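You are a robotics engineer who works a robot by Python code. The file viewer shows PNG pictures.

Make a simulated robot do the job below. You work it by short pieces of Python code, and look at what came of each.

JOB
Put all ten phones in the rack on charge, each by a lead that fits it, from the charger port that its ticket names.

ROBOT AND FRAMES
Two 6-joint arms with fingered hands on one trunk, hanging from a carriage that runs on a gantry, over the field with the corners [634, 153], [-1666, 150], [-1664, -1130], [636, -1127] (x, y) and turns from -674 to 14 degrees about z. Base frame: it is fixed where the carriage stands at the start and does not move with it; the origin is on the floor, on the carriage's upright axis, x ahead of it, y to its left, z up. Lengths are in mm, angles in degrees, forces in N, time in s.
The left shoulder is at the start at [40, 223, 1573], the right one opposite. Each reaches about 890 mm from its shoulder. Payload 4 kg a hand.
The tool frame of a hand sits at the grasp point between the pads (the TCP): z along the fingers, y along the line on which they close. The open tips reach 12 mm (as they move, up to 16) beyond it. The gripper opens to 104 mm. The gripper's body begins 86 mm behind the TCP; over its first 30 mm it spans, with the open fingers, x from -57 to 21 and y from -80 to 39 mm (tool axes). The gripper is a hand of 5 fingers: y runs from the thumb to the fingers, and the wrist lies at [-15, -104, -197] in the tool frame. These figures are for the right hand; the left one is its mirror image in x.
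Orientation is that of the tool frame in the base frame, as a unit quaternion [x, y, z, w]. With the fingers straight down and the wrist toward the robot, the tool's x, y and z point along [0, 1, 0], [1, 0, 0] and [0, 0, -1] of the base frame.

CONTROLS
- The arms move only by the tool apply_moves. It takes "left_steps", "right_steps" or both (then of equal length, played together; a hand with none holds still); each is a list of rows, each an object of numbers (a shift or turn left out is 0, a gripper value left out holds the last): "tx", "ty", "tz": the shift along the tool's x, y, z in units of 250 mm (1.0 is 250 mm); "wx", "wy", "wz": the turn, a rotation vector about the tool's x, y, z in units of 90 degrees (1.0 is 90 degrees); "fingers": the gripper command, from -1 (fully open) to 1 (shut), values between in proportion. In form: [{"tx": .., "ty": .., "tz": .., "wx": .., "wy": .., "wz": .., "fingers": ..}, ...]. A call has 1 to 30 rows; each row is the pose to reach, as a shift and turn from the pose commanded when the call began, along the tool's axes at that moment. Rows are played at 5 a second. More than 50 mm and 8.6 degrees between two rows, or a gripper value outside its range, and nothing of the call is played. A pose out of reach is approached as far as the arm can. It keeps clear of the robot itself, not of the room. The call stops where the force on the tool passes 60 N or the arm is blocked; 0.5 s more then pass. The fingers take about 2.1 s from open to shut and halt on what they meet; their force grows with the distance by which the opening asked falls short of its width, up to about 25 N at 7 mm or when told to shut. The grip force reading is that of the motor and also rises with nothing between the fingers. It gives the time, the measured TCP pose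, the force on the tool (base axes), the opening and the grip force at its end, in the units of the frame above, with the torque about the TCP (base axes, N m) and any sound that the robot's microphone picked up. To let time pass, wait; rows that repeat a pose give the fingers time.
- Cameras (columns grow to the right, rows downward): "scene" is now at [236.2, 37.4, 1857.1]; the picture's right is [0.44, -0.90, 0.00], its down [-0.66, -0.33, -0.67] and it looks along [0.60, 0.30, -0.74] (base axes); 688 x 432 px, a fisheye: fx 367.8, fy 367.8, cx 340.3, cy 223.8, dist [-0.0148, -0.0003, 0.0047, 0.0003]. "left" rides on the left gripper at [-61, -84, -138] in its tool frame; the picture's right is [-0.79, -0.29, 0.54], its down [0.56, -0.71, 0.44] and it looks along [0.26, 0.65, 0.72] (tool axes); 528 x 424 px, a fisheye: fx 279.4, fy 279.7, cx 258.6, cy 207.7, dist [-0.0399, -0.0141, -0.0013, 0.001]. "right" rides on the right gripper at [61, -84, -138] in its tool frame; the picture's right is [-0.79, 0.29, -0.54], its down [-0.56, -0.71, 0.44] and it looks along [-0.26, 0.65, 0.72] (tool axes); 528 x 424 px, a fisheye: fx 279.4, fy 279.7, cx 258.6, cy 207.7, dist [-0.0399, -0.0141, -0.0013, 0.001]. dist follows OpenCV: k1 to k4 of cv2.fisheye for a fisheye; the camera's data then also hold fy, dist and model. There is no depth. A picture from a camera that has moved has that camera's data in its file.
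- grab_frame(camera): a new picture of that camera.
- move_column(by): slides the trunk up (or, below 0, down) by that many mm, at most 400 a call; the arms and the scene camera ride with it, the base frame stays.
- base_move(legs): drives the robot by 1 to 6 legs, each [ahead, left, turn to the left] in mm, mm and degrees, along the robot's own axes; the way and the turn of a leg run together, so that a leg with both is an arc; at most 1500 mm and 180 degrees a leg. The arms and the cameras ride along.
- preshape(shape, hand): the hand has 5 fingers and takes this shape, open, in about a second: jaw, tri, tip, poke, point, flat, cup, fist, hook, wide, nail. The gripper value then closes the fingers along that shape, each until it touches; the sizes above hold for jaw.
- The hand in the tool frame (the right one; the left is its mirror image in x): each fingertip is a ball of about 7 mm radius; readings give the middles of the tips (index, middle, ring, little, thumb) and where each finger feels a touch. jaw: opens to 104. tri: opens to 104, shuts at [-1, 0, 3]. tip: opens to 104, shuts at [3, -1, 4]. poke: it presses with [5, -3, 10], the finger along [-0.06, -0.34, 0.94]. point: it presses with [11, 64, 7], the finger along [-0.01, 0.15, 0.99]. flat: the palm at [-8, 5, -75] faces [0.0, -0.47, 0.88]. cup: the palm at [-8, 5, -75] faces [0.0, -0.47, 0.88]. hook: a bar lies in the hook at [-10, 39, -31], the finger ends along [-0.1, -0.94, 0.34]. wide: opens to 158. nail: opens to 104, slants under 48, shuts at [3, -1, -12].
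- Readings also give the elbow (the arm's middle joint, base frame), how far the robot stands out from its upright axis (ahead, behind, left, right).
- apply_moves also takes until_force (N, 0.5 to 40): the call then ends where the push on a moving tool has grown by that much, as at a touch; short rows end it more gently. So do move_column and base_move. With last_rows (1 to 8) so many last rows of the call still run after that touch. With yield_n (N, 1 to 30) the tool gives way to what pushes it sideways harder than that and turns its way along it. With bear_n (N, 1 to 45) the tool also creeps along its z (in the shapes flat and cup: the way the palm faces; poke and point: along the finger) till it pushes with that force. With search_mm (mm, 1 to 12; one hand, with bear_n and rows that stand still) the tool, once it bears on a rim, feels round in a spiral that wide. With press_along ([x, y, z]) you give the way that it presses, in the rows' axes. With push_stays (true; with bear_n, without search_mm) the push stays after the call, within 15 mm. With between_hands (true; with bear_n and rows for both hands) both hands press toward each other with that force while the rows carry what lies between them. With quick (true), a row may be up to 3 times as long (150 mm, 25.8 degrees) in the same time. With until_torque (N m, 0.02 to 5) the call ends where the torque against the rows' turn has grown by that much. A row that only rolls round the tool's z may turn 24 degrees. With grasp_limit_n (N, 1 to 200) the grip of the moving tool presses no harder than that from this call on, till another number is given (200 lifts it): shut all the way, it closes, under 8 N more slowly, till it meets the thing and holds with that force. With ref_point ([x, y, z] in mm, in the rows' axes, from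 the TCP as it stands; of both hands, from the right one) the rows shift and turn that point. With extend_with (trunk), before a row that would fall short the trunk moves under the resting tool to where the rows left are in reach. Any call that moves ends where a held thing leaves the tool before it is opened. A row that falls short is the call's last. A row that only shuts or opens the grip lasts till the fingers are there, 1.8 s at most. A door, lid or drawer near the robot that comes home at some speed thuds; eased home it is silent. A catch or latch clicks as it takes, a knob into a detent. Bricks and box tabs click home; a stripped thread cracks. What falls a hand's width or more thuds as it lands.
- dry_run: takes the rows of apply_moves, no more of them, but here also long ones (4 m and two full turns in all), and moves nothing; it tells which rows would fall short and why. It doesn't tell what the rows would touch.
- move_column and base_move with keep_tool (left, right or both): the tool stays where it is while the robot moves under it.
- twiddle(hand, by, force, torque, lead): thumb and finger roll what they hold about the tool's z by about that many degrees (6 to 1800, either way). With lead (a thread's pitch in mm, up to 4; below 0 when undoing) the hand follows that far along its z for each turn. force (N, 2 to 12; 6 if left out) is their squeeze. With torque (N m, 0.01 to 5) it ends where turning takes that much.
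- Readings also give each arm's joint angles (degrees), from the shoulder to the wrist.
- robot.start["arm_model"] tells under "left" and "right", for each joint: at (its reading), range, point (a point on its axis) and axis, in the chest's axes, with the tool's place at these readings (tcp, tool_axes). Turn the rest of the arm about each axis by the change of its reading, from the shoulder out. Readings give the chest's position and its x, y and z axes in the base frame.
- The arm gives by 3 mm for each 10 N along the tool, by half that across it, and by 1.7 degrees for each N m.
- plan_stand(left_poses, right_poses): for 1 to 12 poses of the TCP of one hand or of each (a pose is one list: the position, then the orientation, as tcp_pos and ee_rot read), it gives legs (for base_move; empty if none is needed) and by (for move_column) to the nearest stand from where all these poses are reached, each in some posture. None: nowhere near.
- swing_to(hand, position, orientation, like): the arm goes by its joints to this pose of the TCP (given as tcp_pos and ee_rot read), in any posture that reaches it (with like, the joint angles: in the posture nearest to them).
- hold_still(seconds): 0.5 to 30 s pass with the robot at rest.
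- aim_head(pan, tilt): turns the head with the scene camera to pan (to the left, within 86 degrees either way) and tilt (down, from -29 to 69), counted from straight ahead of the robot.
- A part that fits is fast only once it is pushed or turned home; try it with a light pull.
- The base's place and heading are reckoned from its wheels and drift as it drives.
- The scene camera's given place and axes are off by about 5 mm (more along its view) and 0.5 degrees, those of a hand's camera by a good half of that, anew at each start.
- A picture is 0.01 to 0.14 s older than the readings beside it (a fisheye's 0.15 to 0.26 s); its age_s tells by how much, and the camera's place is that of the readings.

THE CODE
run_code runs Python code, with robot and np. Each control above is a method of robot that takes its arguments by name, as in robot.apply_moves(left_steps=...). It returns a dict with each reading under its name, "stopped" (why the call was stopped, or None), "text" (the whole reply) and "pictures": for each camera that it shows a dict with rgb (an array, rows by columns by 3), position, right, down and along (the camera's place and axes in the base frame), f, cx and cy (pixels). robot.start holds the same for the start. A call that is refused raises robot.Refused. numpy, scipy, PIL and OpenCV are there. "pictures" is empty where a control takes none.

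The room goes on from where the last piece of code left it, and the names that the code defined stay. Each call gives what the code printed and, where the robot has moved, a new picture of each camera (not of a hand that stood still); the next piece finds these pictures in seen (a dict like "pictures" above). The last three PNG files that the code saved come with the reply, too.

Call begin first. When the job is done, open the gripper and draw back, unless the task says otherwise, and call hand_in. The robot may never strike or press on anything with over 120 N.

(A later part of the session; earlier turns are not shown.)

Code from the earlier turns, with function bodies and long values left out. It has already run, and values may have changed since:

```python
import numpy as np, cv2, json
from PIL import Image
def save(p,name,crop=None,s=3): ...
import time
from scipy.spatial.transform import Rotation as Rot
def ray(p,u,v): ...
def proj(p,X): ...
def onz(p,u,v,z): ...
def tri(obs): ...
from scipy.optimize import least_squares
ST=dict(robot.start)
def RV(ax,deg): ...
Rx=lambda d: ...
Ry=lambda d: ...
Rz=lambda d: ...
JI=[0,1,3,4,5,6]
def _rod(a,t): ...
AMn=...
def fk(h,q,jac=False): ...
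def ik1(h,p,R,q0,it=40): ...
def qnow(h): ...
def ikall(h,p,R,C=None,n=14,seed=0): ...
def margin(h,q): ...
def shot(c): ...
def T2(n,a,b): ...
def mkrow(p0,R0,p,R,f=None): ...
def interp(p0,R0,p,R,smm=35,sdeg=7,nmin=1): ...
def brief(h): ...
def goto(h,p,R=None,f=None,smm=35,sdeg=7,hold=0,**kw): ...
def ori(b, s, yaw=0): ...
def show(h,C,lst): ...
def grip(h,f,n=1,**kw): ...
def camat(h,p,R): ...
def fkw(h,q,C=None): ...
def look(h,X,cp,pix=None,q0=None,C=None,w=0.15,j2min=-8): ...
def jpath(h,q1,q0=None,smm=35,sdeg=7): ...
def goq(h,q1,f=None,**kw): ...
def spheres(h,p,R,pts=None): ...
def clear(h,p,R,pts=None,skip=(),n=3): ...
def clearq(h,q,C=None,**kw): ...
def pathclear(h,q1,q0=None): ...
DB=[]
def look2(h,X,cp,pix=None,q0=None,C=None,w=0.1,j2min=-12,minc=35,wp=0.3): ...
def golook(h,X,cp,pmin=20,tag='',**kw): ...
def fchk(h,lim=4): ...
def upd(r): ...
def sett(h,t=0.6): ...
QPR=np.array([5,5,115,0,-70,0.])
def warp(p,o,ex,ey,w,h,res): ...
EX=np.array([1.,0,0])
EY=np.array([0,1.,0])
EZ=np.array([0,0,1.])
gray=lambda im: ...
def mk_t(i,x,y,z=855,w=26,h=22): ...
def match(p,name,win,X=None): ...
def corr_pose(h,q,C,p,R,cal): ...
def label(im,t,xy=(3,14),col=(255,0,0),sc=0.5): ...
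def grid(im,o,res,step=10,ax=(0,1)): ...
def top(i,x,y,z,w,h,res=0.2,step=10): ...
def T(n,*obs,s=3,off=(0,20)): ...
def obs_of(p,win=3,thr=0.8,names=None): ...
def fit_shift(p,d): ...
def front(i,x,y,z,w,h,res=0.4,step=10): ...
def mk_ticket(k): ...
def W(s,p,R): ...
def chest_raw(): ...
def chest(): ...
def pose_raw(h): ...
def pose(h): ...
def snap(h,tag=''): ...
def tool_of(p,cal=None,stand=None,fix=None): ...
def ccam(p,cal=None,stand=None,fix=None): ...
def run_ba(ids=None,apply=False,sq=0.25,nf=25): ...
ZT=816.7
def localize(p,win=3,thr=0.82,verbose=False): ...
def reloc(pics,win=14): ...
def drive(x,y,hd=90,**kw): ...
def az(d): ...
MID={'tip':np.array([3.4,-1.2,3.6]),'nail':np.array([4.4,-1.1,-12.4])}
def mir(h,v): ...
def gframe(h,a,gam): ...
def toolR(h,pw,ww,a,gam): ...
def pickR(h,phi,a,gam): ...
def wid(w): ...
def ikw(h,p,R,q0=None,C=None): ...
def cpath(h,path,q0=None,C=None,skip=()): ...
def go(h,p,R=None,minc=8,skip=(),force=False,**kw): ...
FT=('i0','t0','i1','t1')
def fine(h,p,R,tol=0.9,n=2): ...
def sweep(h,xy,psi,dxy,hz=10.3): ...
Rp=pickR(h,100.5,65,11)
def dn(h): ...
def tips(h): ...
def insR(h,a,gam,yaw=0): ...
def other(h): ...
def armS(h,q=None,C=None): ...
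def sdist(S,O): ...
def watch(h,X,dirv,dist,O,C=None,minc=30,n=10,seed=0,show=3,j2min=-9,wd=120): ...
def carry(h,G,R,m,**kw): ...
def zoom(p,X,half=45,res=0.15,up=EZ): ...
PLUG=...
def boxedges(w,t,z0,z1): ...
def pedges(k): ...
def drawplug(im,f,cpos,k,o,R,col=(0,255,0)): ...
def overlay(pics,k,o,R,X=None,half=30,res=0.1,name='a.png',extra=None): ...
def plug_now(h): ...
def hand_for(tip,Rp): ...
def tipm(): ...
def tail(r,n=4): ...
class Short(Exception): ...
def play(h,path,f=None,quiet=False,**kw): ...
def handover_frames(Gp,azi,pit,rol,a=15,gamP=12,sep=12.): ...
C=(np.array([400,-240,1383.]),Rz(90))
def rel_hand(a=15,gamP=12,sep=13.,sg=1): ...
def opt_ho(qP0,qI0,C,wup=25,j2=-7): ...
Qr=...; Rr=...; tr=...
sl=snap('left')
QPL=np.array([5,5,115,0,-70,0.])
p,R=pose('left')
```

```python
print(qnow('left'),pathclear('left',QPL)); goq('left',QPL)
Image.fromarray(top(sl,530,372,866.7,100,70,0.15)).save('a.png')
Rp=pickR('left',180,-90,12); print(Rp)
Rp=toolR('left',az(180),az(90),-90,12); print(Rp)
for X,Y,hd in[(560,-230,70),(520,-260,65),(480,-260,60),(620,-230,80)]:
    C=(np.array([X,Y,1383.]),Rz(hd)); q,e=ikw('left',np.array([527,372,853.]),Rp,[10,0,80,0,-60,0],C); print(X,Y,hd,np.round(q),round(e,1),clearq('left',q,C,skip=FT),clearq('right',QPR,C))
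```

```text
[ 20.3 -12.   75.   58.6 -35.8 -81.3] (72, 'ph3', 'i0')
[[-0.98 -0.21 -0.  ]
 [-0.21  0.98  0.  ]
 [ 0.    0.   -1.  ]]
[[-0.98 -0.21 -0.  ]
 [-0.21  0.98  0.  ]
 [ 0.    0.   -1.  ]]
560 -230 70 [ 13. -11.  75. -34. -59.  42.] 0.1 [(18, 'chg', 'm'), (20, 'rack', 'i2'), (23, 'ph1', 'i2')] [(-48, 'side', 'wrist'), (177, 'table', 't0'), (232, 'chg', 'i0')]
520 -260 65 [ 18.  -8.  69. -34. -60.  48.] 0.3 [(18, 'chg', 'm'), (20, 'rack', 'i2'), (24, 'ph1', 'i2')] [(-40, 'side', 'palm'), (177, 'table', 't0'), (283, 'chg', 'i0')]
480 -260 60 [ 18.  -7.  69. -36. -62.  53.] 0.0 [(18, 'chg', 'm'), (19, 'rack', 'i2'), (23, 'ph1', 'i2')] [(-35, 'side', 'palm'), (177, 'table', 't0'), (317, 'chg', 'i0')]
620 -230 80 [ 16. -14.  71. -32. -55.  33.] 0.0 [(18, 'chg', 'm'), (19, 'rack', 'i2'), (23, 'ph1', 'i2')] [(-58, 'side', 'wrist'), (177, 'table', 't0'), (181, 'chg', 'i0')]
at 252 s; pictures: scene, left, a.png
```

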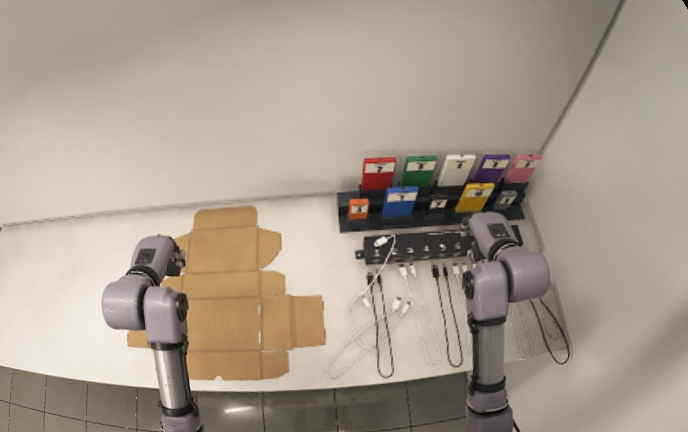

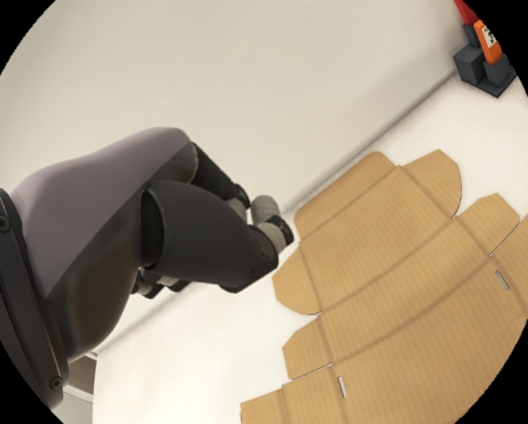

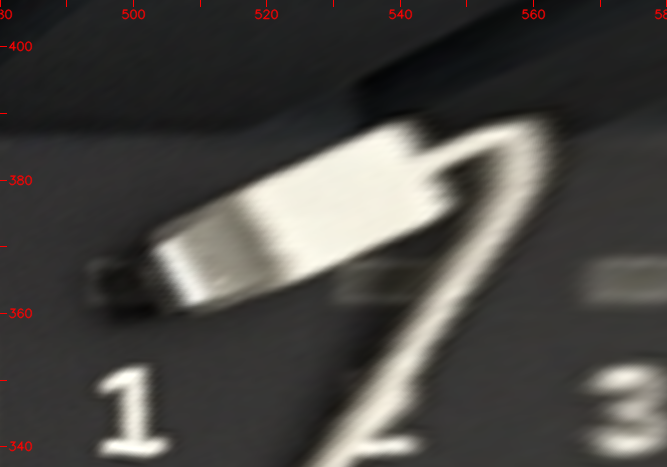

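```python
for q in([-15,0,135,0,-100,0],[-25,0,135,20,-90,0],[-30,-3,135,30,-80,-30],[-35,0,130,20,-70,0]):
    q=np.array(q,float); p,R,pts=fk('right',q); S=spheres('right',p,R,pts)
    ps=jpath('right',q); p0,R0=pose('right'); d=p0-ps[0][0]
    r=robot.dry_run(right_steps=[mkrow(p0,R0,a+d,b) for a,b in ps[1:]][:30])
    print(q,np.round(p),'fwd',(S[:,0]+S[:,3]).max().round(),'right',(S[:,1]-S[:,3]).min().round(),'low',(S[:,2]-S[:,3]).min().round(),'back',(S[:,0]-S[:,3]).min().round(),len(ps),r['text'][:150])
    for X,Y,hd in[(540,-240,62),(600,-200,60),(636,-150,60)]:
        print('    ',clearq('right',q,(np.array([X,Y,1383.]),Rz(hd)),n=1),end='')
    print()
```

```text
[ -15.    0.  135.    0. -100.    0.] [ 305. -271. -431.] fwd 372.0 right -356.0 low -446.0 back -85.0 8 every row is in reach
right fingertips at the last pose, as now bent (base frame): [[651.0, 84.0, 940.0], [668.0, 84.0, 940.0], [684.0, 73.0, 1005.0],
     [(1, 'side', 'lk')]     [(-48, 'side', 'wrist')]     [(-70, 'side', 'wrist')]
[-25.   0. 135.  20. -90.   0.] [ 266. -192. -469.] fwd 334.0 right -352.0 low -482.0 back -143.0 11 every row is in reach
right fingertips at the last pose, as now bent (base frame): [[568.0, 44.0, 905.0], [584.0, 46.0, 899.0], [621.0, 38.0, 955.0], 
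     [(33, 'side', 'wrist')]     [(-29, 'side', 'wrist')]     [(-65, 'side', 'wrist')]
[-30.  -3. 135.  30. -80. -30.] [ 262. -153. -479.] fwd 327.0 right -338.0 low -490.0 back -171.0 12 every row is in reach
right fingertips at the last pose, as now bent (base frame): [[522.0, 35.0, 900.0], [536.0, 44.0, 896.0], [578.0, 36.0, 948.0], 
     [(55, 'side', 'wrist')]     [(-5, 'side', 'wrist')]     [(-41, 'side', 'wrist')]
[-35.   0. 130.  20. -70.   0.] [ 239. -193. -520.] fwd 301.0 right -352.0 low -532.0 back -198.0 12 every row is in reach
right fingertips at the last pose, as now bent (base frame): [[571.0, 20.0, 855.0], [587.0, 20.0, 849.0], [624.0, 4.0, 904.0], [
     [(56, 'side', 'wrist')]     [(-4, 'side', 'wrist')]     [(-40, 'side', 'wrist')]
at 252 s; pictures: scene
```

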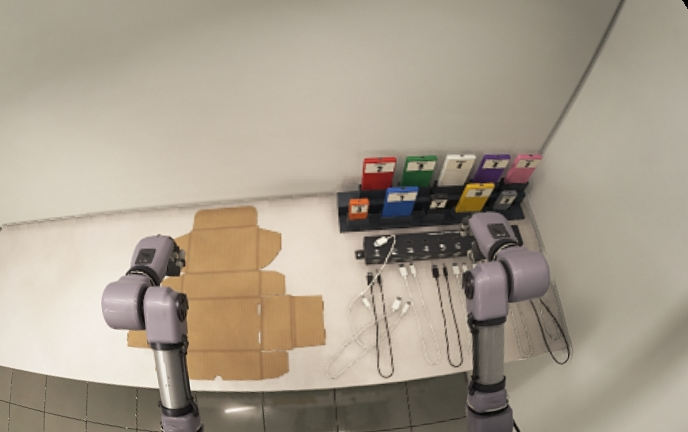

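```python
QT=np.array([-28,-2,135,30,-80,-30.])
def heading(): Rc=chest()[1]; return np.degrees(np.arctan2(Rc[1,0],Rc[0,0]))
def best_heading(h,poses,q0,j2=2,xy=None,hds=range(26,122,2),oq=None):
    c=chest()[0].copy()
    if xy is not None: c[:2]=xy
    out=[]
    for hd in hds:
        C=(c,Rz(hd)); ok=True; sc=0; q=np.array(q0,float)
        for p,R in poses:
            q,e=ikw(h,p,R,q,C)
            if e>1 or q[1]<-8 or margin(h,q)<10 or q[2]<30: ok=False;break
            sc+=abs(q[1]-j2)+max(0,25-margin(h,q))+max(0,25-abs(q[4]))
        if ok and (oq is None or clearq(other(h),oq,C)[0][0]>35): out.append((sc,hd,np.round(q)))
    out.sort(key=lambda a:a[0]); return out[0] if out else None
def turn(hd,**kw):
    c,_=chest(); h0=heading()
    if 'keep_tool' not in kw:
        for hh in('left','right'):
            cl=min(clearq(hh,qnow(hh),(c,Rz(t)))[0] for t in np.linspace(h0,hd,8))
            if cl[0]<15: raise Exception(f'turn refused {hh} {cl}')
    return drive(c[0],c[1],hd,**kw)
print(pathclear('right',QT)); goq('right',QT)
drive(430,-220,90)
h='left'; upd(robot.preshape(shape='nail',hand=h)); grip(h,wid(28),2)
mL=mir('left',MID['nail'])
Rp=toolR('left',az(205),az(115),-90,12); G=np.array([533,377,858.7+7])+az(205)*7; Pp=G-Rp@mL
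b=best_heading(h,[(Pp,Rp)],[10,0,80,0,-60,0],j2=-2,oq=QT); print(b)
for hd in(90,70,b[1]): print(hd,clearq('left',qnow('left'),(chest()[0],Rz(hd))))
```

```text
(83, 'table', 't0')
drive None [ 431.93 -221.75 1384.3 ] 89.9
(np.float64(4.0), 44, array([ 12.,  -1.,  76., -38., -84.,  86.]))
90 [(179, 'table', 't0'), (196, 'back', 'i2'), (339, 'rack', 'i0')]
70 [(129, 'back', 'i2'), (145, 'ph3', 'i0'), (162, 'rack', 'i0')]
44 [(70, 'ph1', 'i0'), (92, 'backrow', 'l'), (103, 'ph7', 'i0')]
at 259 s; pictures: scene, right, left
```

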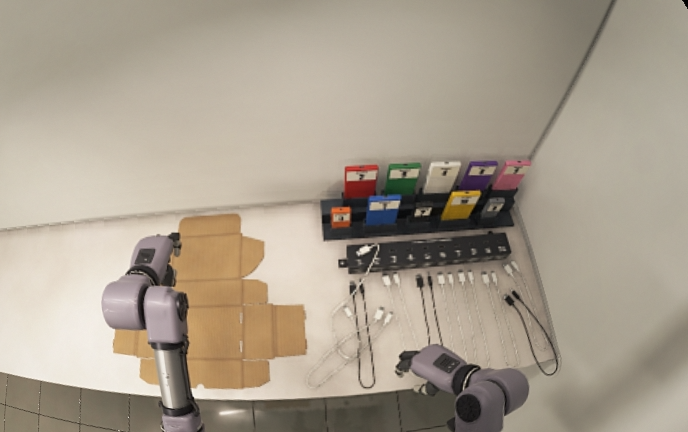

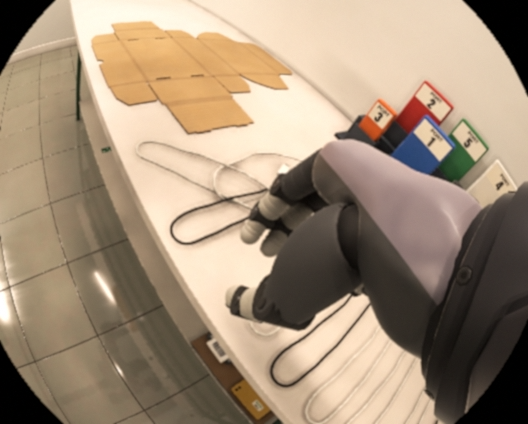

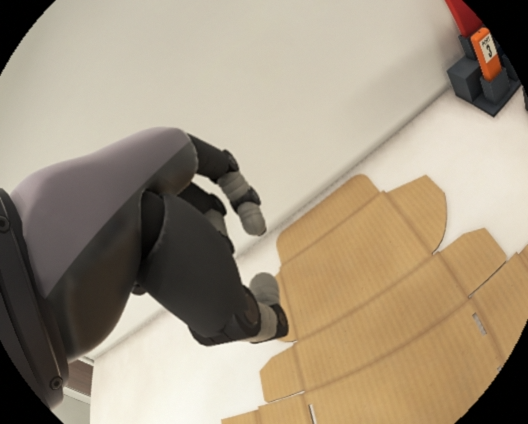

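```python
turn(48); s=snap('left'); reloc([s])
def goj(h,p,R,q0=None,minc=12,**kw):
    q,e=ikw(h,p,R,q0)
    if e>1: raise Exception('no ik')
    pc=pathclear(h,q); O=armS(other(h)); q1=qnow(h); d=min(sdist(armS(h,q1+(q-q1)*t),O).min() for t in np.linspace(0,1,10))
    if pc[0]<minc or d<kw.pop('mind',10): raise Exception(f'goj refused {pc} {d}')
    goq(h,q,**kw); fine(h,p,R)
go(h,pose(h)[0]+[-20,-70,0])
goj(h,Pp+[0,-15,45],Rp,b[2]); sett(h); s=snap(h); reloc([s]); print(brief(h))
Image.fromarray(top(s,530,372,866.7,100,70,0.15)).save('a.png')
```

```text
drive None [ 431.93 -221.75 1384.3 ] 47.7
stand [ 2.03 -0.64  0.07] n [16] rms 0.48
stand [ 1.29 -1.75 -0.01] n [8] rms 0.7
left: p=[521.9  356.38 897.78] F=[-0.4, 0.3, 0.0] w=28.1 gf=0.1 q=[ 13.3  -7.1  82.8 -43.5 -88.6  78.4] stop=None
at 269 s; pictures: scene, right, left, a.png
```

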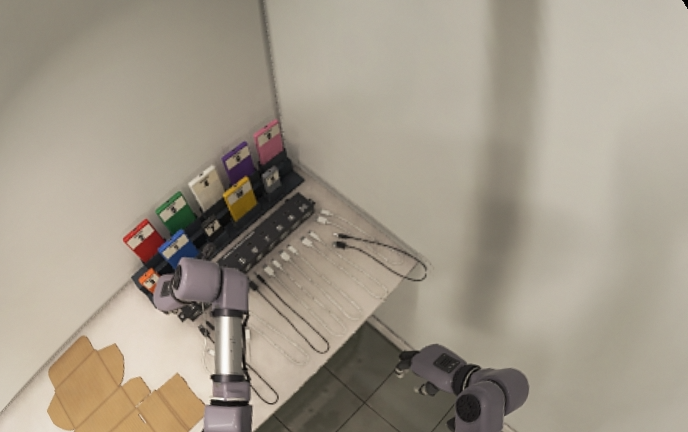

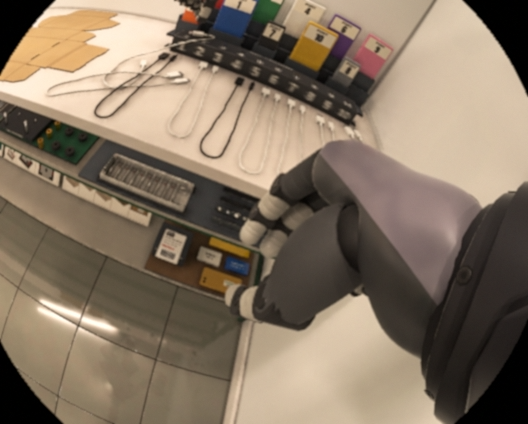

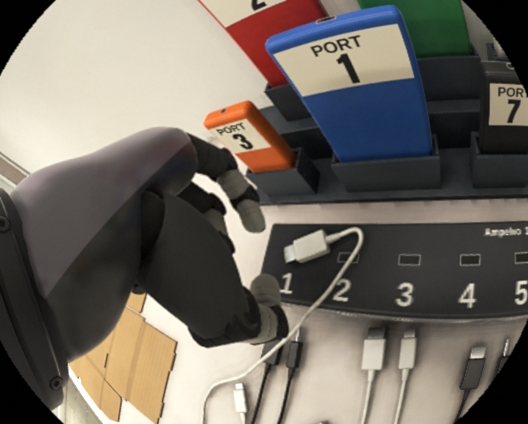

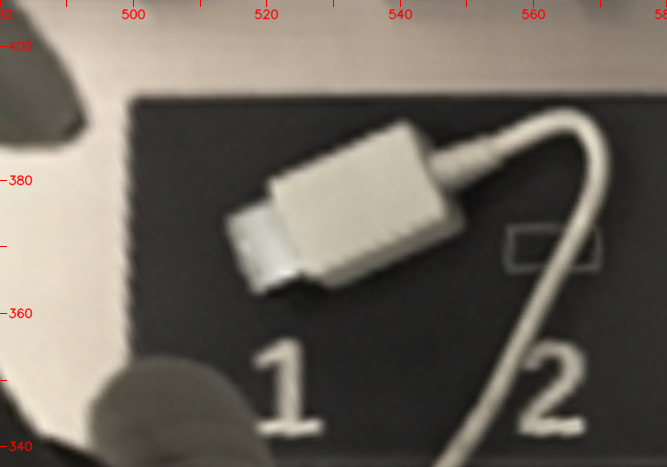

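```python
from scipy.optimize import minimize
from scipy.ndimage import map_coordinates
def caps_of(h,p,R,tipsT,shape):
    "capsules (a,b,r) of a hand's fingers in the room"
    t=np.array(tipsT,float); M=lambda v:mir(h,v); out=[]
    if shape=='nail':
        i1=t[0]+M([1,21,-7]); i2=t[0]+M([2,36,-30]); t1=t[4]+M([0,-24,-8]); t2=M([3,-50,-58])
    else:
        i1=t[0]+M([1,14,-15]); i2=t[0]+M([3,26,-38]); t1=t[4]+M([0,-15,-19]); t2=M([3,-44,-50])
    out=[(t[0],i1,7.6),(i1,i2,8.5),(i2,M([10,26,-85]),10),(t[4],t1,8.3),(t1,t2,9.5),(t2,M([8,-45,-90]),15)]
    if shape=='tri':
        m1=t[1]+M([0,14,-15]); m2=t[1]+M([0,26,-38]); out+=[(t[1],m1,7.6),(m1,m2,8.5)]
    return [(p+R@a,p+R@b,r) for a,b,r in out]
def occluded(cpos,X,caps):
    X=np.asarray(X); d=X-cpos; L=np.linalg.norm(d,axis=1); d=d/L[:,None]; oc=np.zeros(len(X),bool)
    for a,b,r in caps:
        for s in np.linspace(0,1,7):
            c=a+(b-a)*s-cpos; al=d@c; oc|=(np.sum(c*c)-al**2<r*r)&(al<L+3)
    return oc
def inbox_hit(cl,Xl,w,t,z0,z1):
    d=cl-Xl; lo=np.array([-w/2,-t/2,z0])+.05; hi=np.array([w/2,t/2,z1])-.05
    with np.errstate(divide='ignore',invalid='ignore'): a=(lo-Xl)/d; b=(hi-Xl)/d
    return np.nanmax(np.minimum(a,b),1).clip(0)<np.nanmin(np.maximum(a,b),1)
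def model_pts(k,cl,dims=None):
    "edge samples in the plug frame seen from cl: points, tangents, edge ids"
    D=dims or PLUG[k]; b=D['body'];s=D['shell']; P_=[];T_=[];I_=[]
    E=boxedges(b[0],b[1],-b[2],0)
    if k!='B': E+=[e for e in boxedges(s[0],s[1],0,s[2]) if max(e[0][2],e[1][2])>0]
    for j,(a,c,ns) in enumerate(E):
        vis=[n@(cl-a)>0 for n in ns]
        if not any(vis) or (j>=12 and all(vis)): continue
        L=np.linalg.norm(c-a); n=max(2,int(L/1.2)); u=(np.arange(n)+.5)/n
        P_+=list(a+(c-a)*u[:,None]); T_+=[(c-a)/L]*n; I_+=[j]*n
    v=np.cross(cl,EZ); v/=np.linalg.norm(v)
    for sg in(-1,1):
        z=np.linspace(2,9,6); P_+=list(v*sg*(2.4-.075*z)[:,None]-EZ*(b[2]+z)[:,None]); T_+=[EZ]*6; I_+=[30+sg]*6
        if k=='B':
            z=np.linspace(1,s[2]-2,9); P_+=list(v*sg*s[0]/2+EZ*z[:,None]); T_+=[EZ]*9; I_+=[40+sg]*9
    P_=np.array(P_); ok=~inbox_hit(cl,P_,b[0],b[1],-b[2],0)&~inbox_hit(cl,P_,s[0]*(.6 if k=='B' else 1),s[1]*(.6 if k=='B' else 1),0,s[2])
    return P_[ok],np.array(T_)[ok],np.array(I_)[ok]
def grads(p,sg):
    key='gr%.1f'%sg
    if key not in p:
        im=cv2.GaussianBlur(np.sqrt(p['rgb'].astype(np.float32)+10),(0,0),sg); p[key]=(cv2.Sobel(im,cv2.CV_32F,1,0,ksize=1)/2,cv2.Sobel(im,cv2.CV_32F,0,1,ksize=1)/2)
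    return p[key]
def escore(views,k,o,R,sg,dims=None,frozen=None):
    tot=0
    for j,(c,caps) in enumerate(views):
        if frozen is None or dims is not None:
            P_,T_,I_=model_pts(k,R.T@(c['position']-o),dims); ok=~occluded(c['position'],o+P_@R.T,caps); P_,T_,I_=P_[ok],T_[ok],I_[ok]
        else: P_,T_,I_=frozen[j]
        if len(P_)==0: continue
        X=o+P_@R.T; u=proj(c,X); t=proj(c,X+T_@R.T*.5)-u; L=np.linalg.norm(t,axis=1)+1e-9; n=np.stack([-t[:,1],t[:,0]],1)/L[:,None]
        gx,gy=grads(DB[c['id']],sg); uu=u.astype(np.float64)
        g=np.stack([map_coordinates(gx[...,ch],[uu[:,1],uu[:,0]],order=1)*n[:,0]+map_coordinates(gy[...,ch],[uu[:,1],uu[:,0]],order=1)*n[:,1] for ch in range(3)],1)
        g=g/np.sqrt(np.linalg.norm(g,axis=1,keepdims=True)+.15)*L[:,None]
        tot+=sum(np.linalg.norm(g[I_==e].sum(0)) for e in np.unique(I_))
    return tot
def freeze(views,k,o,R):
    out=[]
    for c,caps in views:
        P_,T_,I_=model_pts(k,R.T@(c['position']-o)); ok=~occluded(c['position'],o+P_@R.T,caps); out.append((P_[ok],T_[ok],I_[ok]))
    return out
def fitplug(views,k,o,R,sig,n=8,sgs=(1.3,0.7),seed=0,pw=0.25,piv=-8):
    "sig: prior spread of (x,y,z,rx,ry,rz) in the plug frame, about the point piv on its axis; 0 fixes it"
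    sig=np.array(sig,float); fr=np.nonzero(sig)[0]; rs=np.random.RandomState(seed); pv=np.array([0,0,piv])
    def mk(x):
        v=np.zeros(6); v[fr]=x*sig[fr]; R2=R@Rot.from_rotvec(np.radians(v[3:])).as_matrix(); return o+R@(pv+v[:3])-R2@pv,R2,v
    out=[]
    for i in range(n):
        x=np.zeros(len(fr)) if i==0 else rs.randn(len(fr))*.7
        for sg in sgs:
            fz=freeze(views,k,*mk(x)[:2])
            s=minimize(lambda x:-escore(views,k,*mk(x)[:2],sg,frozen=fz)+pw*x@x,x,method='BFGS',options=dict(eps=.02,maxiter=25,gtol=.05)); x=s.x
        out.append((-escore(views,k,*mk(x)[:2],sgs[-1])+pw*x@x,x))
    out.sort(key=lambda a:a[0]); o2,R2,v=mk(out[0][1])
    return o2,R2,v,[round(-a[0],1) for a in out[:4]]
def flatR(phi): return np.array([np.cross(EZ,az(phi)),EZ,az(phi)]).T
def fitdims(k,pics,o,phi,zs):
    views=[(ccam(p),[]) for p in pics]; D=PLUG[k]
    def mk(x): return np.array([o[0]+x[0],o[1]+x[1],zs+x[2]+x[5]/2]),flatR(phi+x[3]*3),dict(body=(x[4],x[5],x[6]),shell=(D['shell'][0],D['shell'][1],x[7]))
    x=np.r_[0,0,0,0,D['body'],D['shell'][2]]
    for sg in(1.2,.6):
        s=minimize(lambda x:-escore(views,k,*mk(x)[:2],sg,mk(x)[2])/(x[4]+x[6]+x[7]+10)*55,x,method='Nelder-Mead',options=dict(initial_simplex=np.vstack([x,x+np.eye(8)*.6]),maxfev=700,xatol=.03,fatol=.01)); x=s.x
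    print(k,x); return mk(x)
for p in DB[:12]:
    if p['id']!=4: localize(p)
t0=time.time()
fitdims('A',[s,sl],[523.4,373],203,858.7)
fitdims('A',[DB[i] for i in(2,3,7,8,9,10)],[777,307],90,ZT)
fitdims('C',[DB[i] for i in(2,3,7,8,9,10)],[747,307],90,ZT)
fitdims('B',[DB[i] for i in(2,7,8,9,10)],[691.5,307],90,ZT); print(time.time()-t0)
```

```text
A [-0.18 -0.18  0.8   0.35 15.66  7.25 22.8   9.6 ]
A [ 0.98  2.35  1.27 -0.02 15.18  8.4  22.8   7.28]
C [ 1.2   1.77  1.28 -0.04 10.88  6.1  21.6   7.2 ]
B [ 0.65  2.26  2.65  0.45  9.6   7.2  22.8   4.13]
47.80467629432678
at 269 s; pictures: none, as the robot has not moved
```

```python
PLUG={'A':dict(body=(15.5,7.5,22.5),shell=(12,4.5,9.6)),'C':dict(body=(11.3,6.5,22.5),shell=(8.3,2.6,7)),'B':dict(body=(7.5,7.5,22.5),shell=(3.5,3.5,14))}
def ovl(pics,k,o,R,half=24,res=0.12,up=None,extra=None,X=None):
    ims=[]; X=o-R[:,2]*6 if X is None else X
    for p in pics:
        z=zoom(p,X,half,res,up=(EZ if up is None else up)); im=z[0].astype(float); hi=np.percentile(im,99); im=(255*(im/hi).clip(0,1)**0.85).astype(np.uint8)
        im=drawplug(np.ascontiguousarray(im),z[1],ccam(p)['position'],k,o,R)
        for Y in (extra if extra is not None else []): cv2.drawMarker(im,tuple(int(v) for v in np.round(z[1](Y))),(255,0,0),cv2.MARKER_CROSS,12)
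        ims.append(im)
    return np.hstack(ims)
rows=[]; t0=time.time()
for k,pics,o,phi in[('A',[s,sl],[523.4,373,863],203),('A',[DB[i] for i in(2,3,7,9)],[778,309,821.5],90),('C',[DB[i] for i in(2,3,7,9)],[748,309,821],90),('B',[DB[i] for i in(2,7,8,9)],[692,309,821.5],90)]:
    o2,R2,v,sc=fitplug([(ccam(p),[]) for p in pics],k,np.array(o,float),flatR(phi),[1.5,1.5,1.5,0,3,0],n=3); print(k,o2,v,sc)
    im=ovl(pics,k,o2,R2,up=EY); rows.append(np.pad(im,((0,0),(0,1604-im.shape[1]),(0,0))))
    if len(rows)==1: oA,RA=o2,R2
Image.fromarray(np.vstack(rows)).save('a.png'); print(time.time()-t0)
```

```text
A [523.41 372.93 863.1 ] [-0.07  0.1   0.02  0.    0.99  0.  ] [np.float64(211.0), np.float64(211.0), np.float64(211.0)]
A [778.08 309.2  821.51] [-0.1   0.01  0.2   0.    0.17  0.  ] [np.float64(371.4), np.float64(371.4), np.float64(371.4)]
C [748.2  309.09 820.54] [-0.2  -0.46  0.09  0.    0.03  0.  ] [np.float64(360.5), np.float64(360.5), np.float64(360.5)]
B [691.95 309.03 821.37] [-0.08 -0.13  0.03  0.    0.96  0.  ] [np.float64(276.9), np.float64(276.9), np.float64(270.3)]
32.59835505485535
at 269 s; pictures: a.png
```

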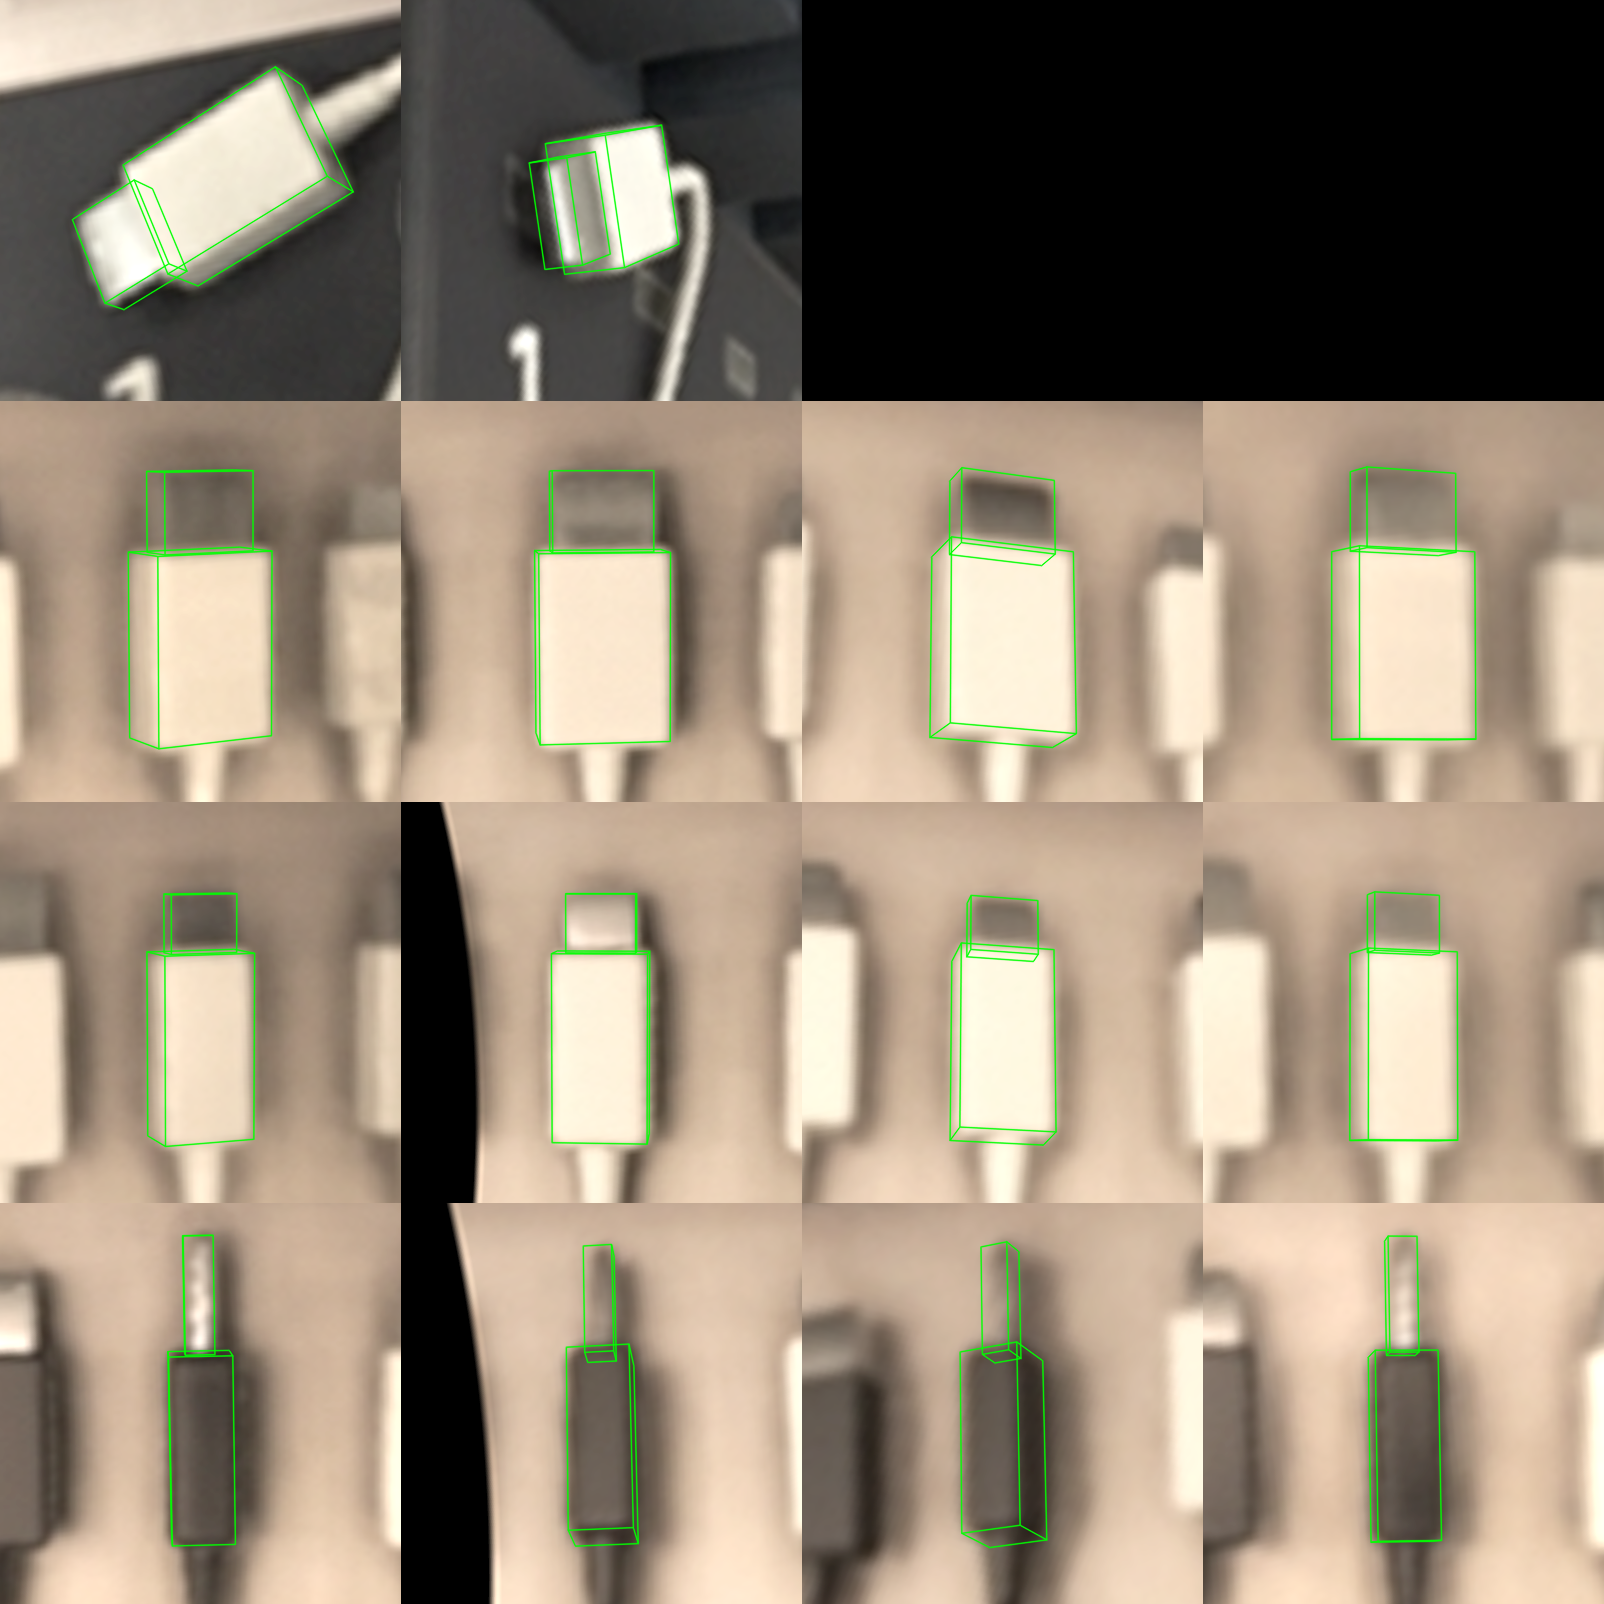

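```python
PLUG={'A':dict(body=(15.5,7.8,22.5),shell=(12,4.5,9.0)),'C':dict(body=(11.3,6.7,22.5),shell=(8.3,2.6,6.7)),'B':dict(body=(7.8,7.8,22.5),shell=(3.5,3.5,13.5))}
def play(h,path,f=None,quiet=False,frm=None,**kw):
    r=None
    for i in range(0,len(path),30):
        p0,R0=frm if (frm is not None and i==0) else pose(h)
        rows=[mkrow(p0,R0,p,R,f) for p,R in path[i:i+30]]
        r=upd(robot.apply_moves(**{h+'_steps':rows},**kw)); t=tail(r)
        if any('out of reach' in l for l in t): raise Short(str(t))
        if t and not quiet: print('  >',[l[:110] for l in t])
        if r['stopped']: break
    return r
def capsp(p):
    return caps_of(p['h'],*tool_of(p),p['tips'],p.get('shape','nail'))
_snap=snap
def snap(h,tag=''):
    p=_snap(h,tag)
    if h!='scene': p['shape']=ST[h+'_shape']
    return p
GAM={'A':12,'C':13,'B':15}
def pick_pose(h,k,o,phi,zs,back=4.5,side=-1):
    "side -1: lead on the index side"
    s=(1 if h=='right' else -1)*side; R=toolR(h,az(phi),az(phi-90*s),90*side,GAM[k])
    G=np.r_[o[:2],zs+7.]-az(phi)*back; return G-R@mir(h,MID['nail']),R
def nailpick(h,k,o,phi,zs,frm,back=4.5,side=-1,lim=5,lift=30):
    Pp,Rp=pick_pose(h,k,o,phi,zs,back,side)
    path=interp(*frm,Pp+[0,0,12],Rp,smm=12)+[(Pp+[0,0,5],Rp)]*2; play(h,path,frm=frm)
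    p,R=pose(h); play(h,interp(p,R,p+[0,0,-9],R,smm=1.2),until_force=1.8,quiet=True); print(' down',pose(h)[0]-Pp,ST['stopped'] is not None,tips(h)[1])
    s1=snap(h)
    r=upd(robot.apply_moves(**{h+'_steps':[dict(fingers=1.0)]*8},grasp_limit_n=lim,bear_n=3,press_along=dn(h))); print(' shut',ST[h+'_grip_width'],ST[h+'_grip_force'],tips(h),tail(r))
    s2=snap(h); p,R=pose(h); play(h,[(p+[0,0,z],R) for z in np.arange(4,lift+1,7)]); sett(h,0.5); print(' lift',ST[h+'_grip_width'],ST[h+'_grip_force'],tips(h))
    s3=snap(h); return s1,s2,s3
phi=np.degrees(np.arctan2(RA[1,2],RA[0,2]))%360
ss=nailpick('left','A',oA,phi,858.9,tool_of(s))
save(np.hstack([i['rgb'][200:320,205:325] for i in ss]),'a.png',None,4.5)
```

```text
down [0.05 1.26 1.3 ] True [None, [-5.0, -16.7, -5.3]]
 shut 12.0 4.8 ([[-6.8, 9.4, -11.7], [-0.4, -16.9, -14.2]], [[-5.7, 6.7, -8.7], [-2.9, -10.7, -11.7]]) []
 lift 11.2 4.8 ([[-6.8, 9.4, -11.7], [-0.9, -15.6, -13.1]], [[-4.5, 6.1, -10.8], [-2.3, -10.7, -13.3]])
at 278 s; pictures: scene, left, a.png
```

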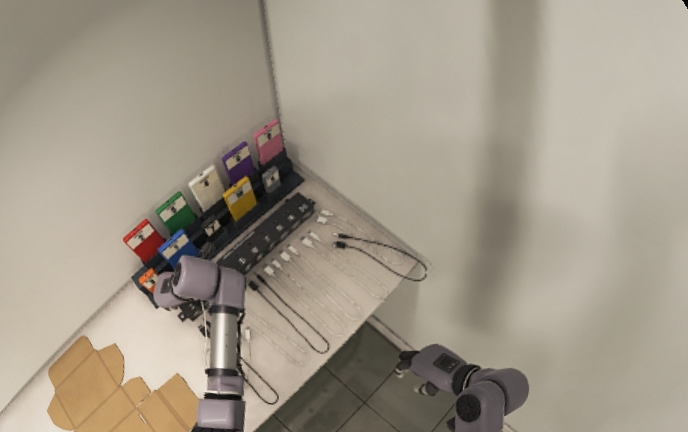

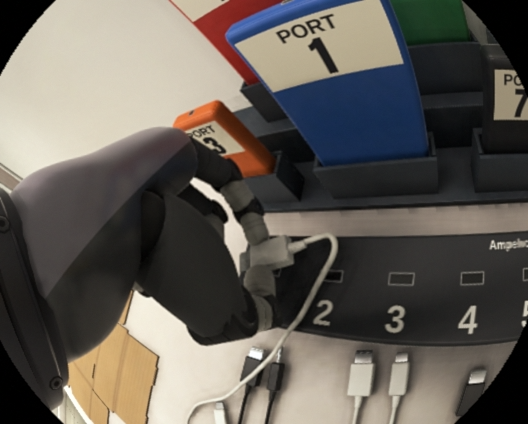

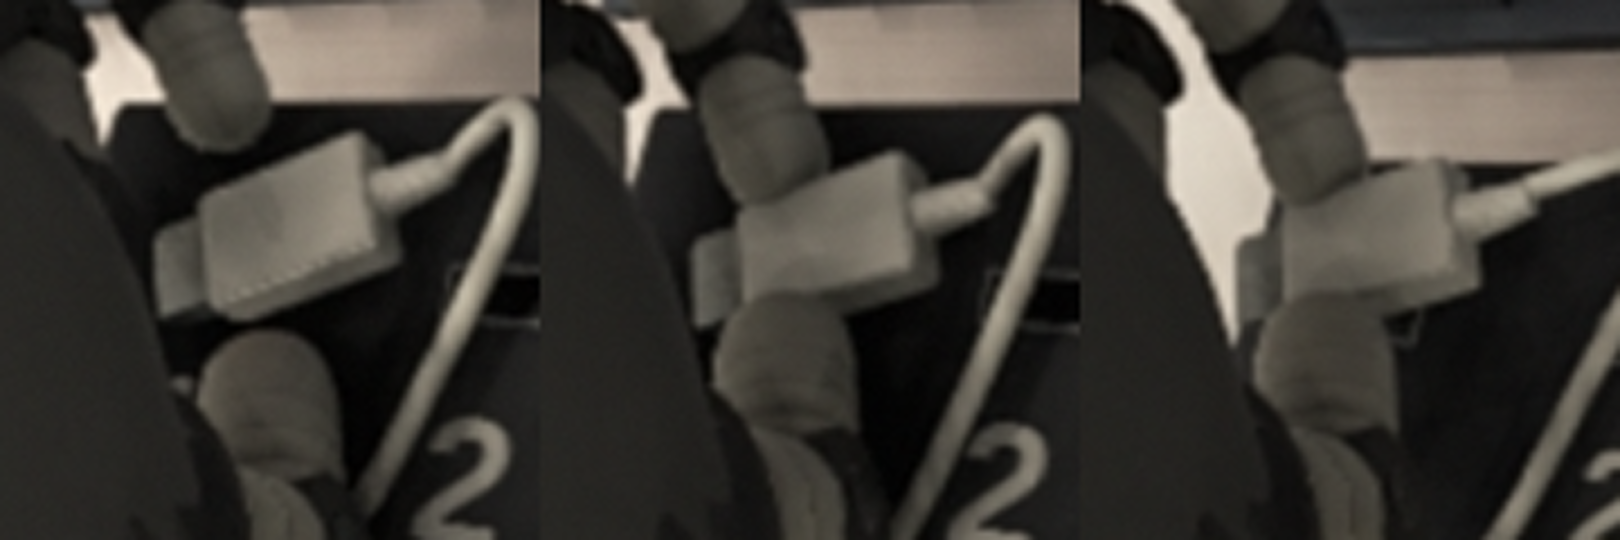

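```python
QHL=np.array([4,-7,79,127,-60,-149.]); QHR=np.array([-8,-7,91,133,-28,-36.])
def ho_pose(hd): return fkw('left',QHL,(chest()[0],Rz(hd)))[:2]
pH,RH=ho_pose(88); print(pH)
p,R=pose('left'); path=interp(p,R,np.array([470,300,960.]),R,25,6)
mid=interp(path[-1][0],R,pH,RH,25,6)
print(cpath('left',path+mid,skip=FT))
for hd in(48,60,70,80,88):
    C=(chest()[0],Rz(hd)); q,e=ikw('left',pH,RH,QHL,C); print(hd,np.round(q),round(e,1),clearq('left',q,C,n=1),int(sdist(armS('left',q,C),armS('right',QT,C)).min()))
```

```text
[ 480.32  303.51 1020.25]
{'E': np.float64(0.1), 'j2': -16, 'mg': 4, 'cl': (33, 'ph3', 'i2'), 'q': array([ -23.,   29.,   88., -160.,  -58.,  164.])}
48 [ -28.   35.   87.  164.  -56. -172.] 200.5 [(11, 'table', 'cam')] 366
60 [ -13.   20.   88.  164.  -51. -172.] 55.5 [(35, 'table', 'wrist')] 319
70 [  -6.   10.   87.  156.  -51. -165.] 0.1 [(47, 'table', 'wrist')] 262
80 [  -0.    0.   84.  138.  -55. -154.] 0.2 [(48, 'table', 'wrist')] 204
88 [   4.   -7.   79.  127.  -60. -149.] 0.0 [(47, 'table', 'wrist')] 157
at 278 s; pictures: none, as the robot has not moved
```

```python
R1=toolR('left',az(100),az(10),-90,12)
carry('left',[500,320,930],pose('left')[1],mL); carry('left',[380,290,940],R1,mL); print(brief('left'),tips('left'))
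turn(88,keep_tool='left'); print(brief('left'),tips('left'))
s=snap('left'); reloc([s])
ps=jpath('left',QHL); print(pathclear('left',QHL),[np.round(p[0]).tolist() for p in ps[::4]])
goq('left',QHL); sett('left',.5); print(brief('left'),tips('left'))
s=snap('left'); localize(s,4,verbose=True); save(s,'a.png',(190,180,370,340),5)
```

```text
left: p=[379.17 295.77 928.11] F=[-0.5, 0.2, -0.7] w=11.7 gf=5.2 q=[-35.7  58.8 123.6  41.8 -37.8   6.1] stop=None ([[-7.5, 10.0, -13.7], [0.0, -16.2, -13.3]], [[-5.1, 4.9, -10.9], [-2.2, -10.2, -13.4]])
drive None [ 434.83 -223.12 1384.3 ] 80.0
left: p=[372.86 292.74 927.36] F=[0.6, 0.3, -0.4] w=11.6 gf=5.0 q=[ 13.3  -5.5 100.9  25.5 -91.9 -50.7] stop=None ([[-7.1, 10.5, -12.1], [0.4, -16.1, -13.3]], [[-6.3, 5.7, -12.1], [-2.4, -9.6, -13.3]])
stand [ 1.46 -1.07 -0.13] n [5] rms 0.53
(47, 'table', 'wrist') [[375.0, 296.0, 931.0], [451.0, 281.0, 920.0], [515.0, 266.0, 934.0], [557.0, 261.0, 965.0], [569.0, 270.0, 999.0], [553.0, 293.0, 1020.0]]
left: p=[ 554.55  292.51 1019.89] F=[-0.1, 0.4, -0.5] w=11.3 gf=5.0 q=[   4.4   -7.3   79.3  126.5  -60.  -148.4] stop=None ([[-7.1, 10.5, -12.1], [-0.7, -15.6, -12.8]], [[-5.7, 4.8, -12.1], [-1.9, -9.8, -13.3]])
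loc 50 left 5 [-1.06  0.2   1.59 -0.07 -0.25  0.38] 0.22
at 294 s; pictures: scene, right, left, a.png
```

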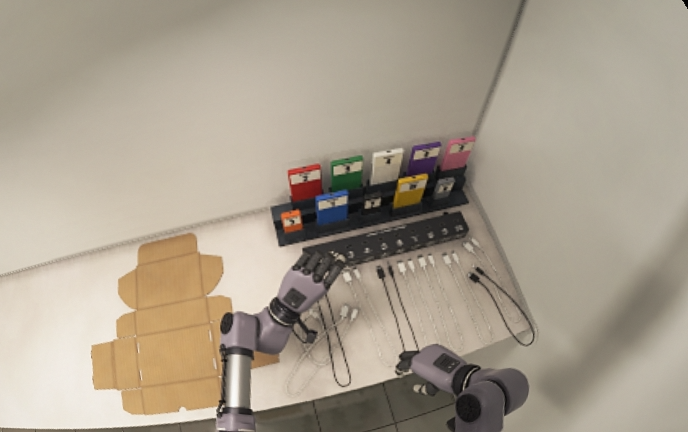

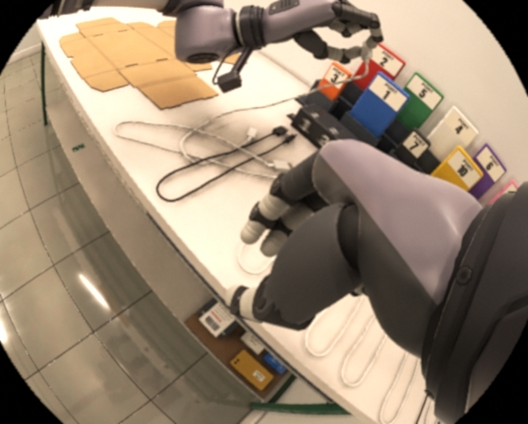

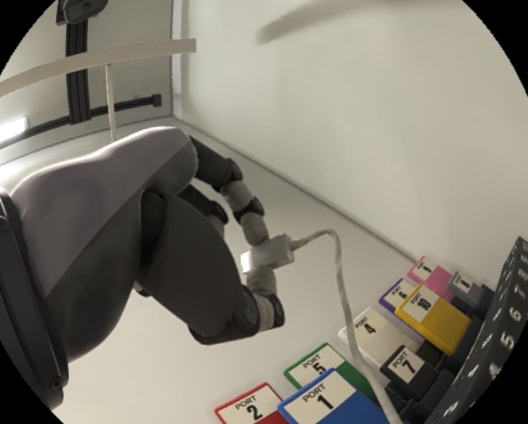

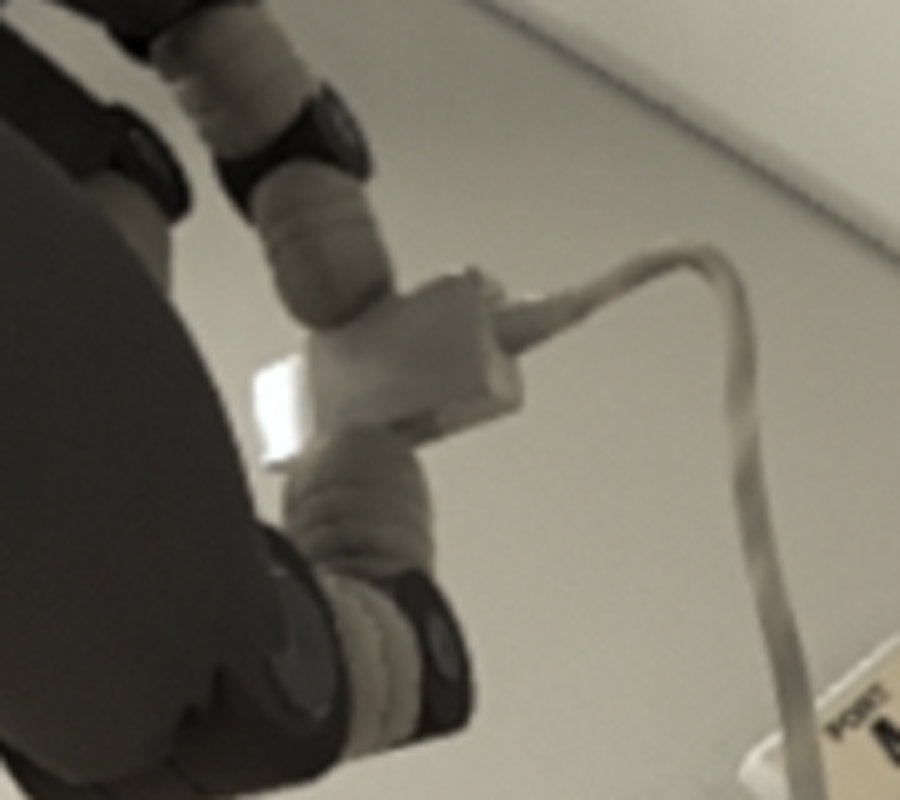

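```python
def nominal_in_P(k,back=5.5):
    Pp,Rp=pick_pose('left',k,np.zeros(3),90,0,back); return Rp.T@(np.array([0,0,PLUG[k]['body'][1]/2+.8])-Pp),Rp.T@flatR(90)
t,R=tool_of(s); on,Rn=nominal_in_P('A')
o,Rpl,v,sc=fitplug([(ccam(s),capsp(s))],'A',t+R@on,R@Rn,[1.5,.7,2,4,5,4],n=4); print(v,sc)
Image.fromarray(ovl([s],'A',o,Rpl,30,.1)).save('a.png')
def recv_pose(o,Rpl,a=15,back=17.5):
    RI=toolR('right',Rpl[:,2],-Rpl[:,1],a,0); return o-Rpl[:,2]*back-RI@MID['tri'],RI
pI,RI=recv_pose(o,Rpl); upv=RI@[1,0,0]; apr=-Rpl[:,2]*np.cos(.5)+upv*np.sin(.5); apr/=np.linalg.norm(apr)
for d in(0,30,90):
    q,e=ikw('right',pI+apr*d,RI,QHR); print(d,np.round(q),round(e,1),clearq('right',q,n=2),np.round(sdist(armS('right',q),armS('left'))).astype(int))
q1=qnow('right'); print(pathclear('right',q),min(sdist(armS('right',q1+(q-q1)*t),armS('left')).min() for t in np.linspace(0,1,15)))
```

```text
[ 2.53 -0.83 -0.77  0.56 -1.9   6.42] [np.float64(66.2), np.float64(65.5), np.float64(59.6), np.float64(59.5)]
0 [ -8.  -8.  93. 124. -27. -22.] 0.1 [(50, 'table', 'wrist'), (101, 'chg', 'l')] [  2  18  47  77  14  31  42  68  37  44  51  51  63  85  83  79  80  86 116 165 226 237 234]
30 [-10.  -4.  95. 129. -27. -23.] 0.0 [(48, 'table', 'wrist'), (112, 'chg', 'l')] [ 22  44  72 105  27  47  66  94  62  72  76  75  92 112 108 103 105 116 146 194 254 262 261]
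90 [-15.   6.  97. 143. -28. -28.] 0.0 [(43, 'table', 'wrist'), (140, 'chg', 'l')] [ 77 100 128 160  76  96 120 150 116 122 131 126 142 164 161 152 160 176 206 252 309 318 321]
(43, 'table', 'wrist') 48.282482653456015
at 294 s; pictures: a.png
```

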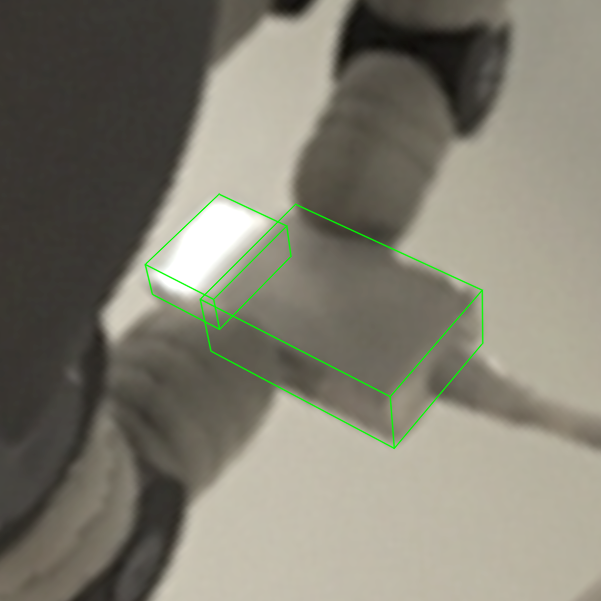

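```python
grip('right',wid(24),2,grasp_limit_n=12)
goq('right',q); go('right',pI+apr*35,RI,smm=15); fine('right',pI+apr*35,RI); sett('right',.5)
print(brief('right'),ST['right_fingertips']); print(brief('left'),tips('left'))
sl=snap('left'); sr=snap('right'); localize(sl,4,verbose=True); localize(sr,4,verbose=True)
def drawtips(im,f,p):
    t,R=tool_of(p)
    for i in(0,1,4): 
        c=f(t+R@p['tips'][i]); cv2.circle(im,(int(c[0]),int(c[1])),4,(0,128,255) if p['h']=='left' else (255,0,255),1,cv2.LINE_AA)
    return im
def ho_view(sl,sr,k,o,Rpl,half=45,res=.13):
    ims=[]
    for p in(sl,sr):
        z=zoom(p,o-Rpl[:,2]*20,half,res); im=(255*(z[0]/255.)**0.75).astype(np.uint8); drawplug(im,z[1],ccam(p)['position'],k,o,Rpl); drawtips(im,z[1],sl); drawtips(im,z[1],sr); ims.append(im)
    return np.hstack(ims)
Image.fromarray(ho_view(sl,sr,'A',o,Rpl)).save('a.png')
```

```text
short right 3.2 0.4
right: p=[ 585.33  251.67 1008.01] F=[-0.4, 0.6, -0.6] w=22.3 gf=0.0 q=[-10.7  -2.7  95.6 128.7 -26.5 -21.6] stop=None [[7.1, 20.3, 4.0], [-10.1, 18.3, 3.8], [-25.9, -6.9, -55.0], [-41.6, -9.1, -61.9], [0.4, -20.0, 3.1]]
left: p=[ 554.25  292.81 1019.79] F=[0.4, -0.6, 0.7] w=11.4 gf=5.1 q=[   4.4   -7.3   79.3  126.5  -60.  -148.4] stop=None ([[-7.1, 10.5, -12.1], [-0.7, -15.6, -12.8]], [[-5.6, 4.9, -12.5], [-1.4, -10.0, -12.7]])
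loc 51 left 5 [-0.92  0.02  1.6  -0.07 -0.25  0.36] 0.23
loc 52 right 5 [-0.94  0.74 -1.91 -0.26 -0.02  0.26] 0.21
at 302 s; pictures: scene, right, a.png
```

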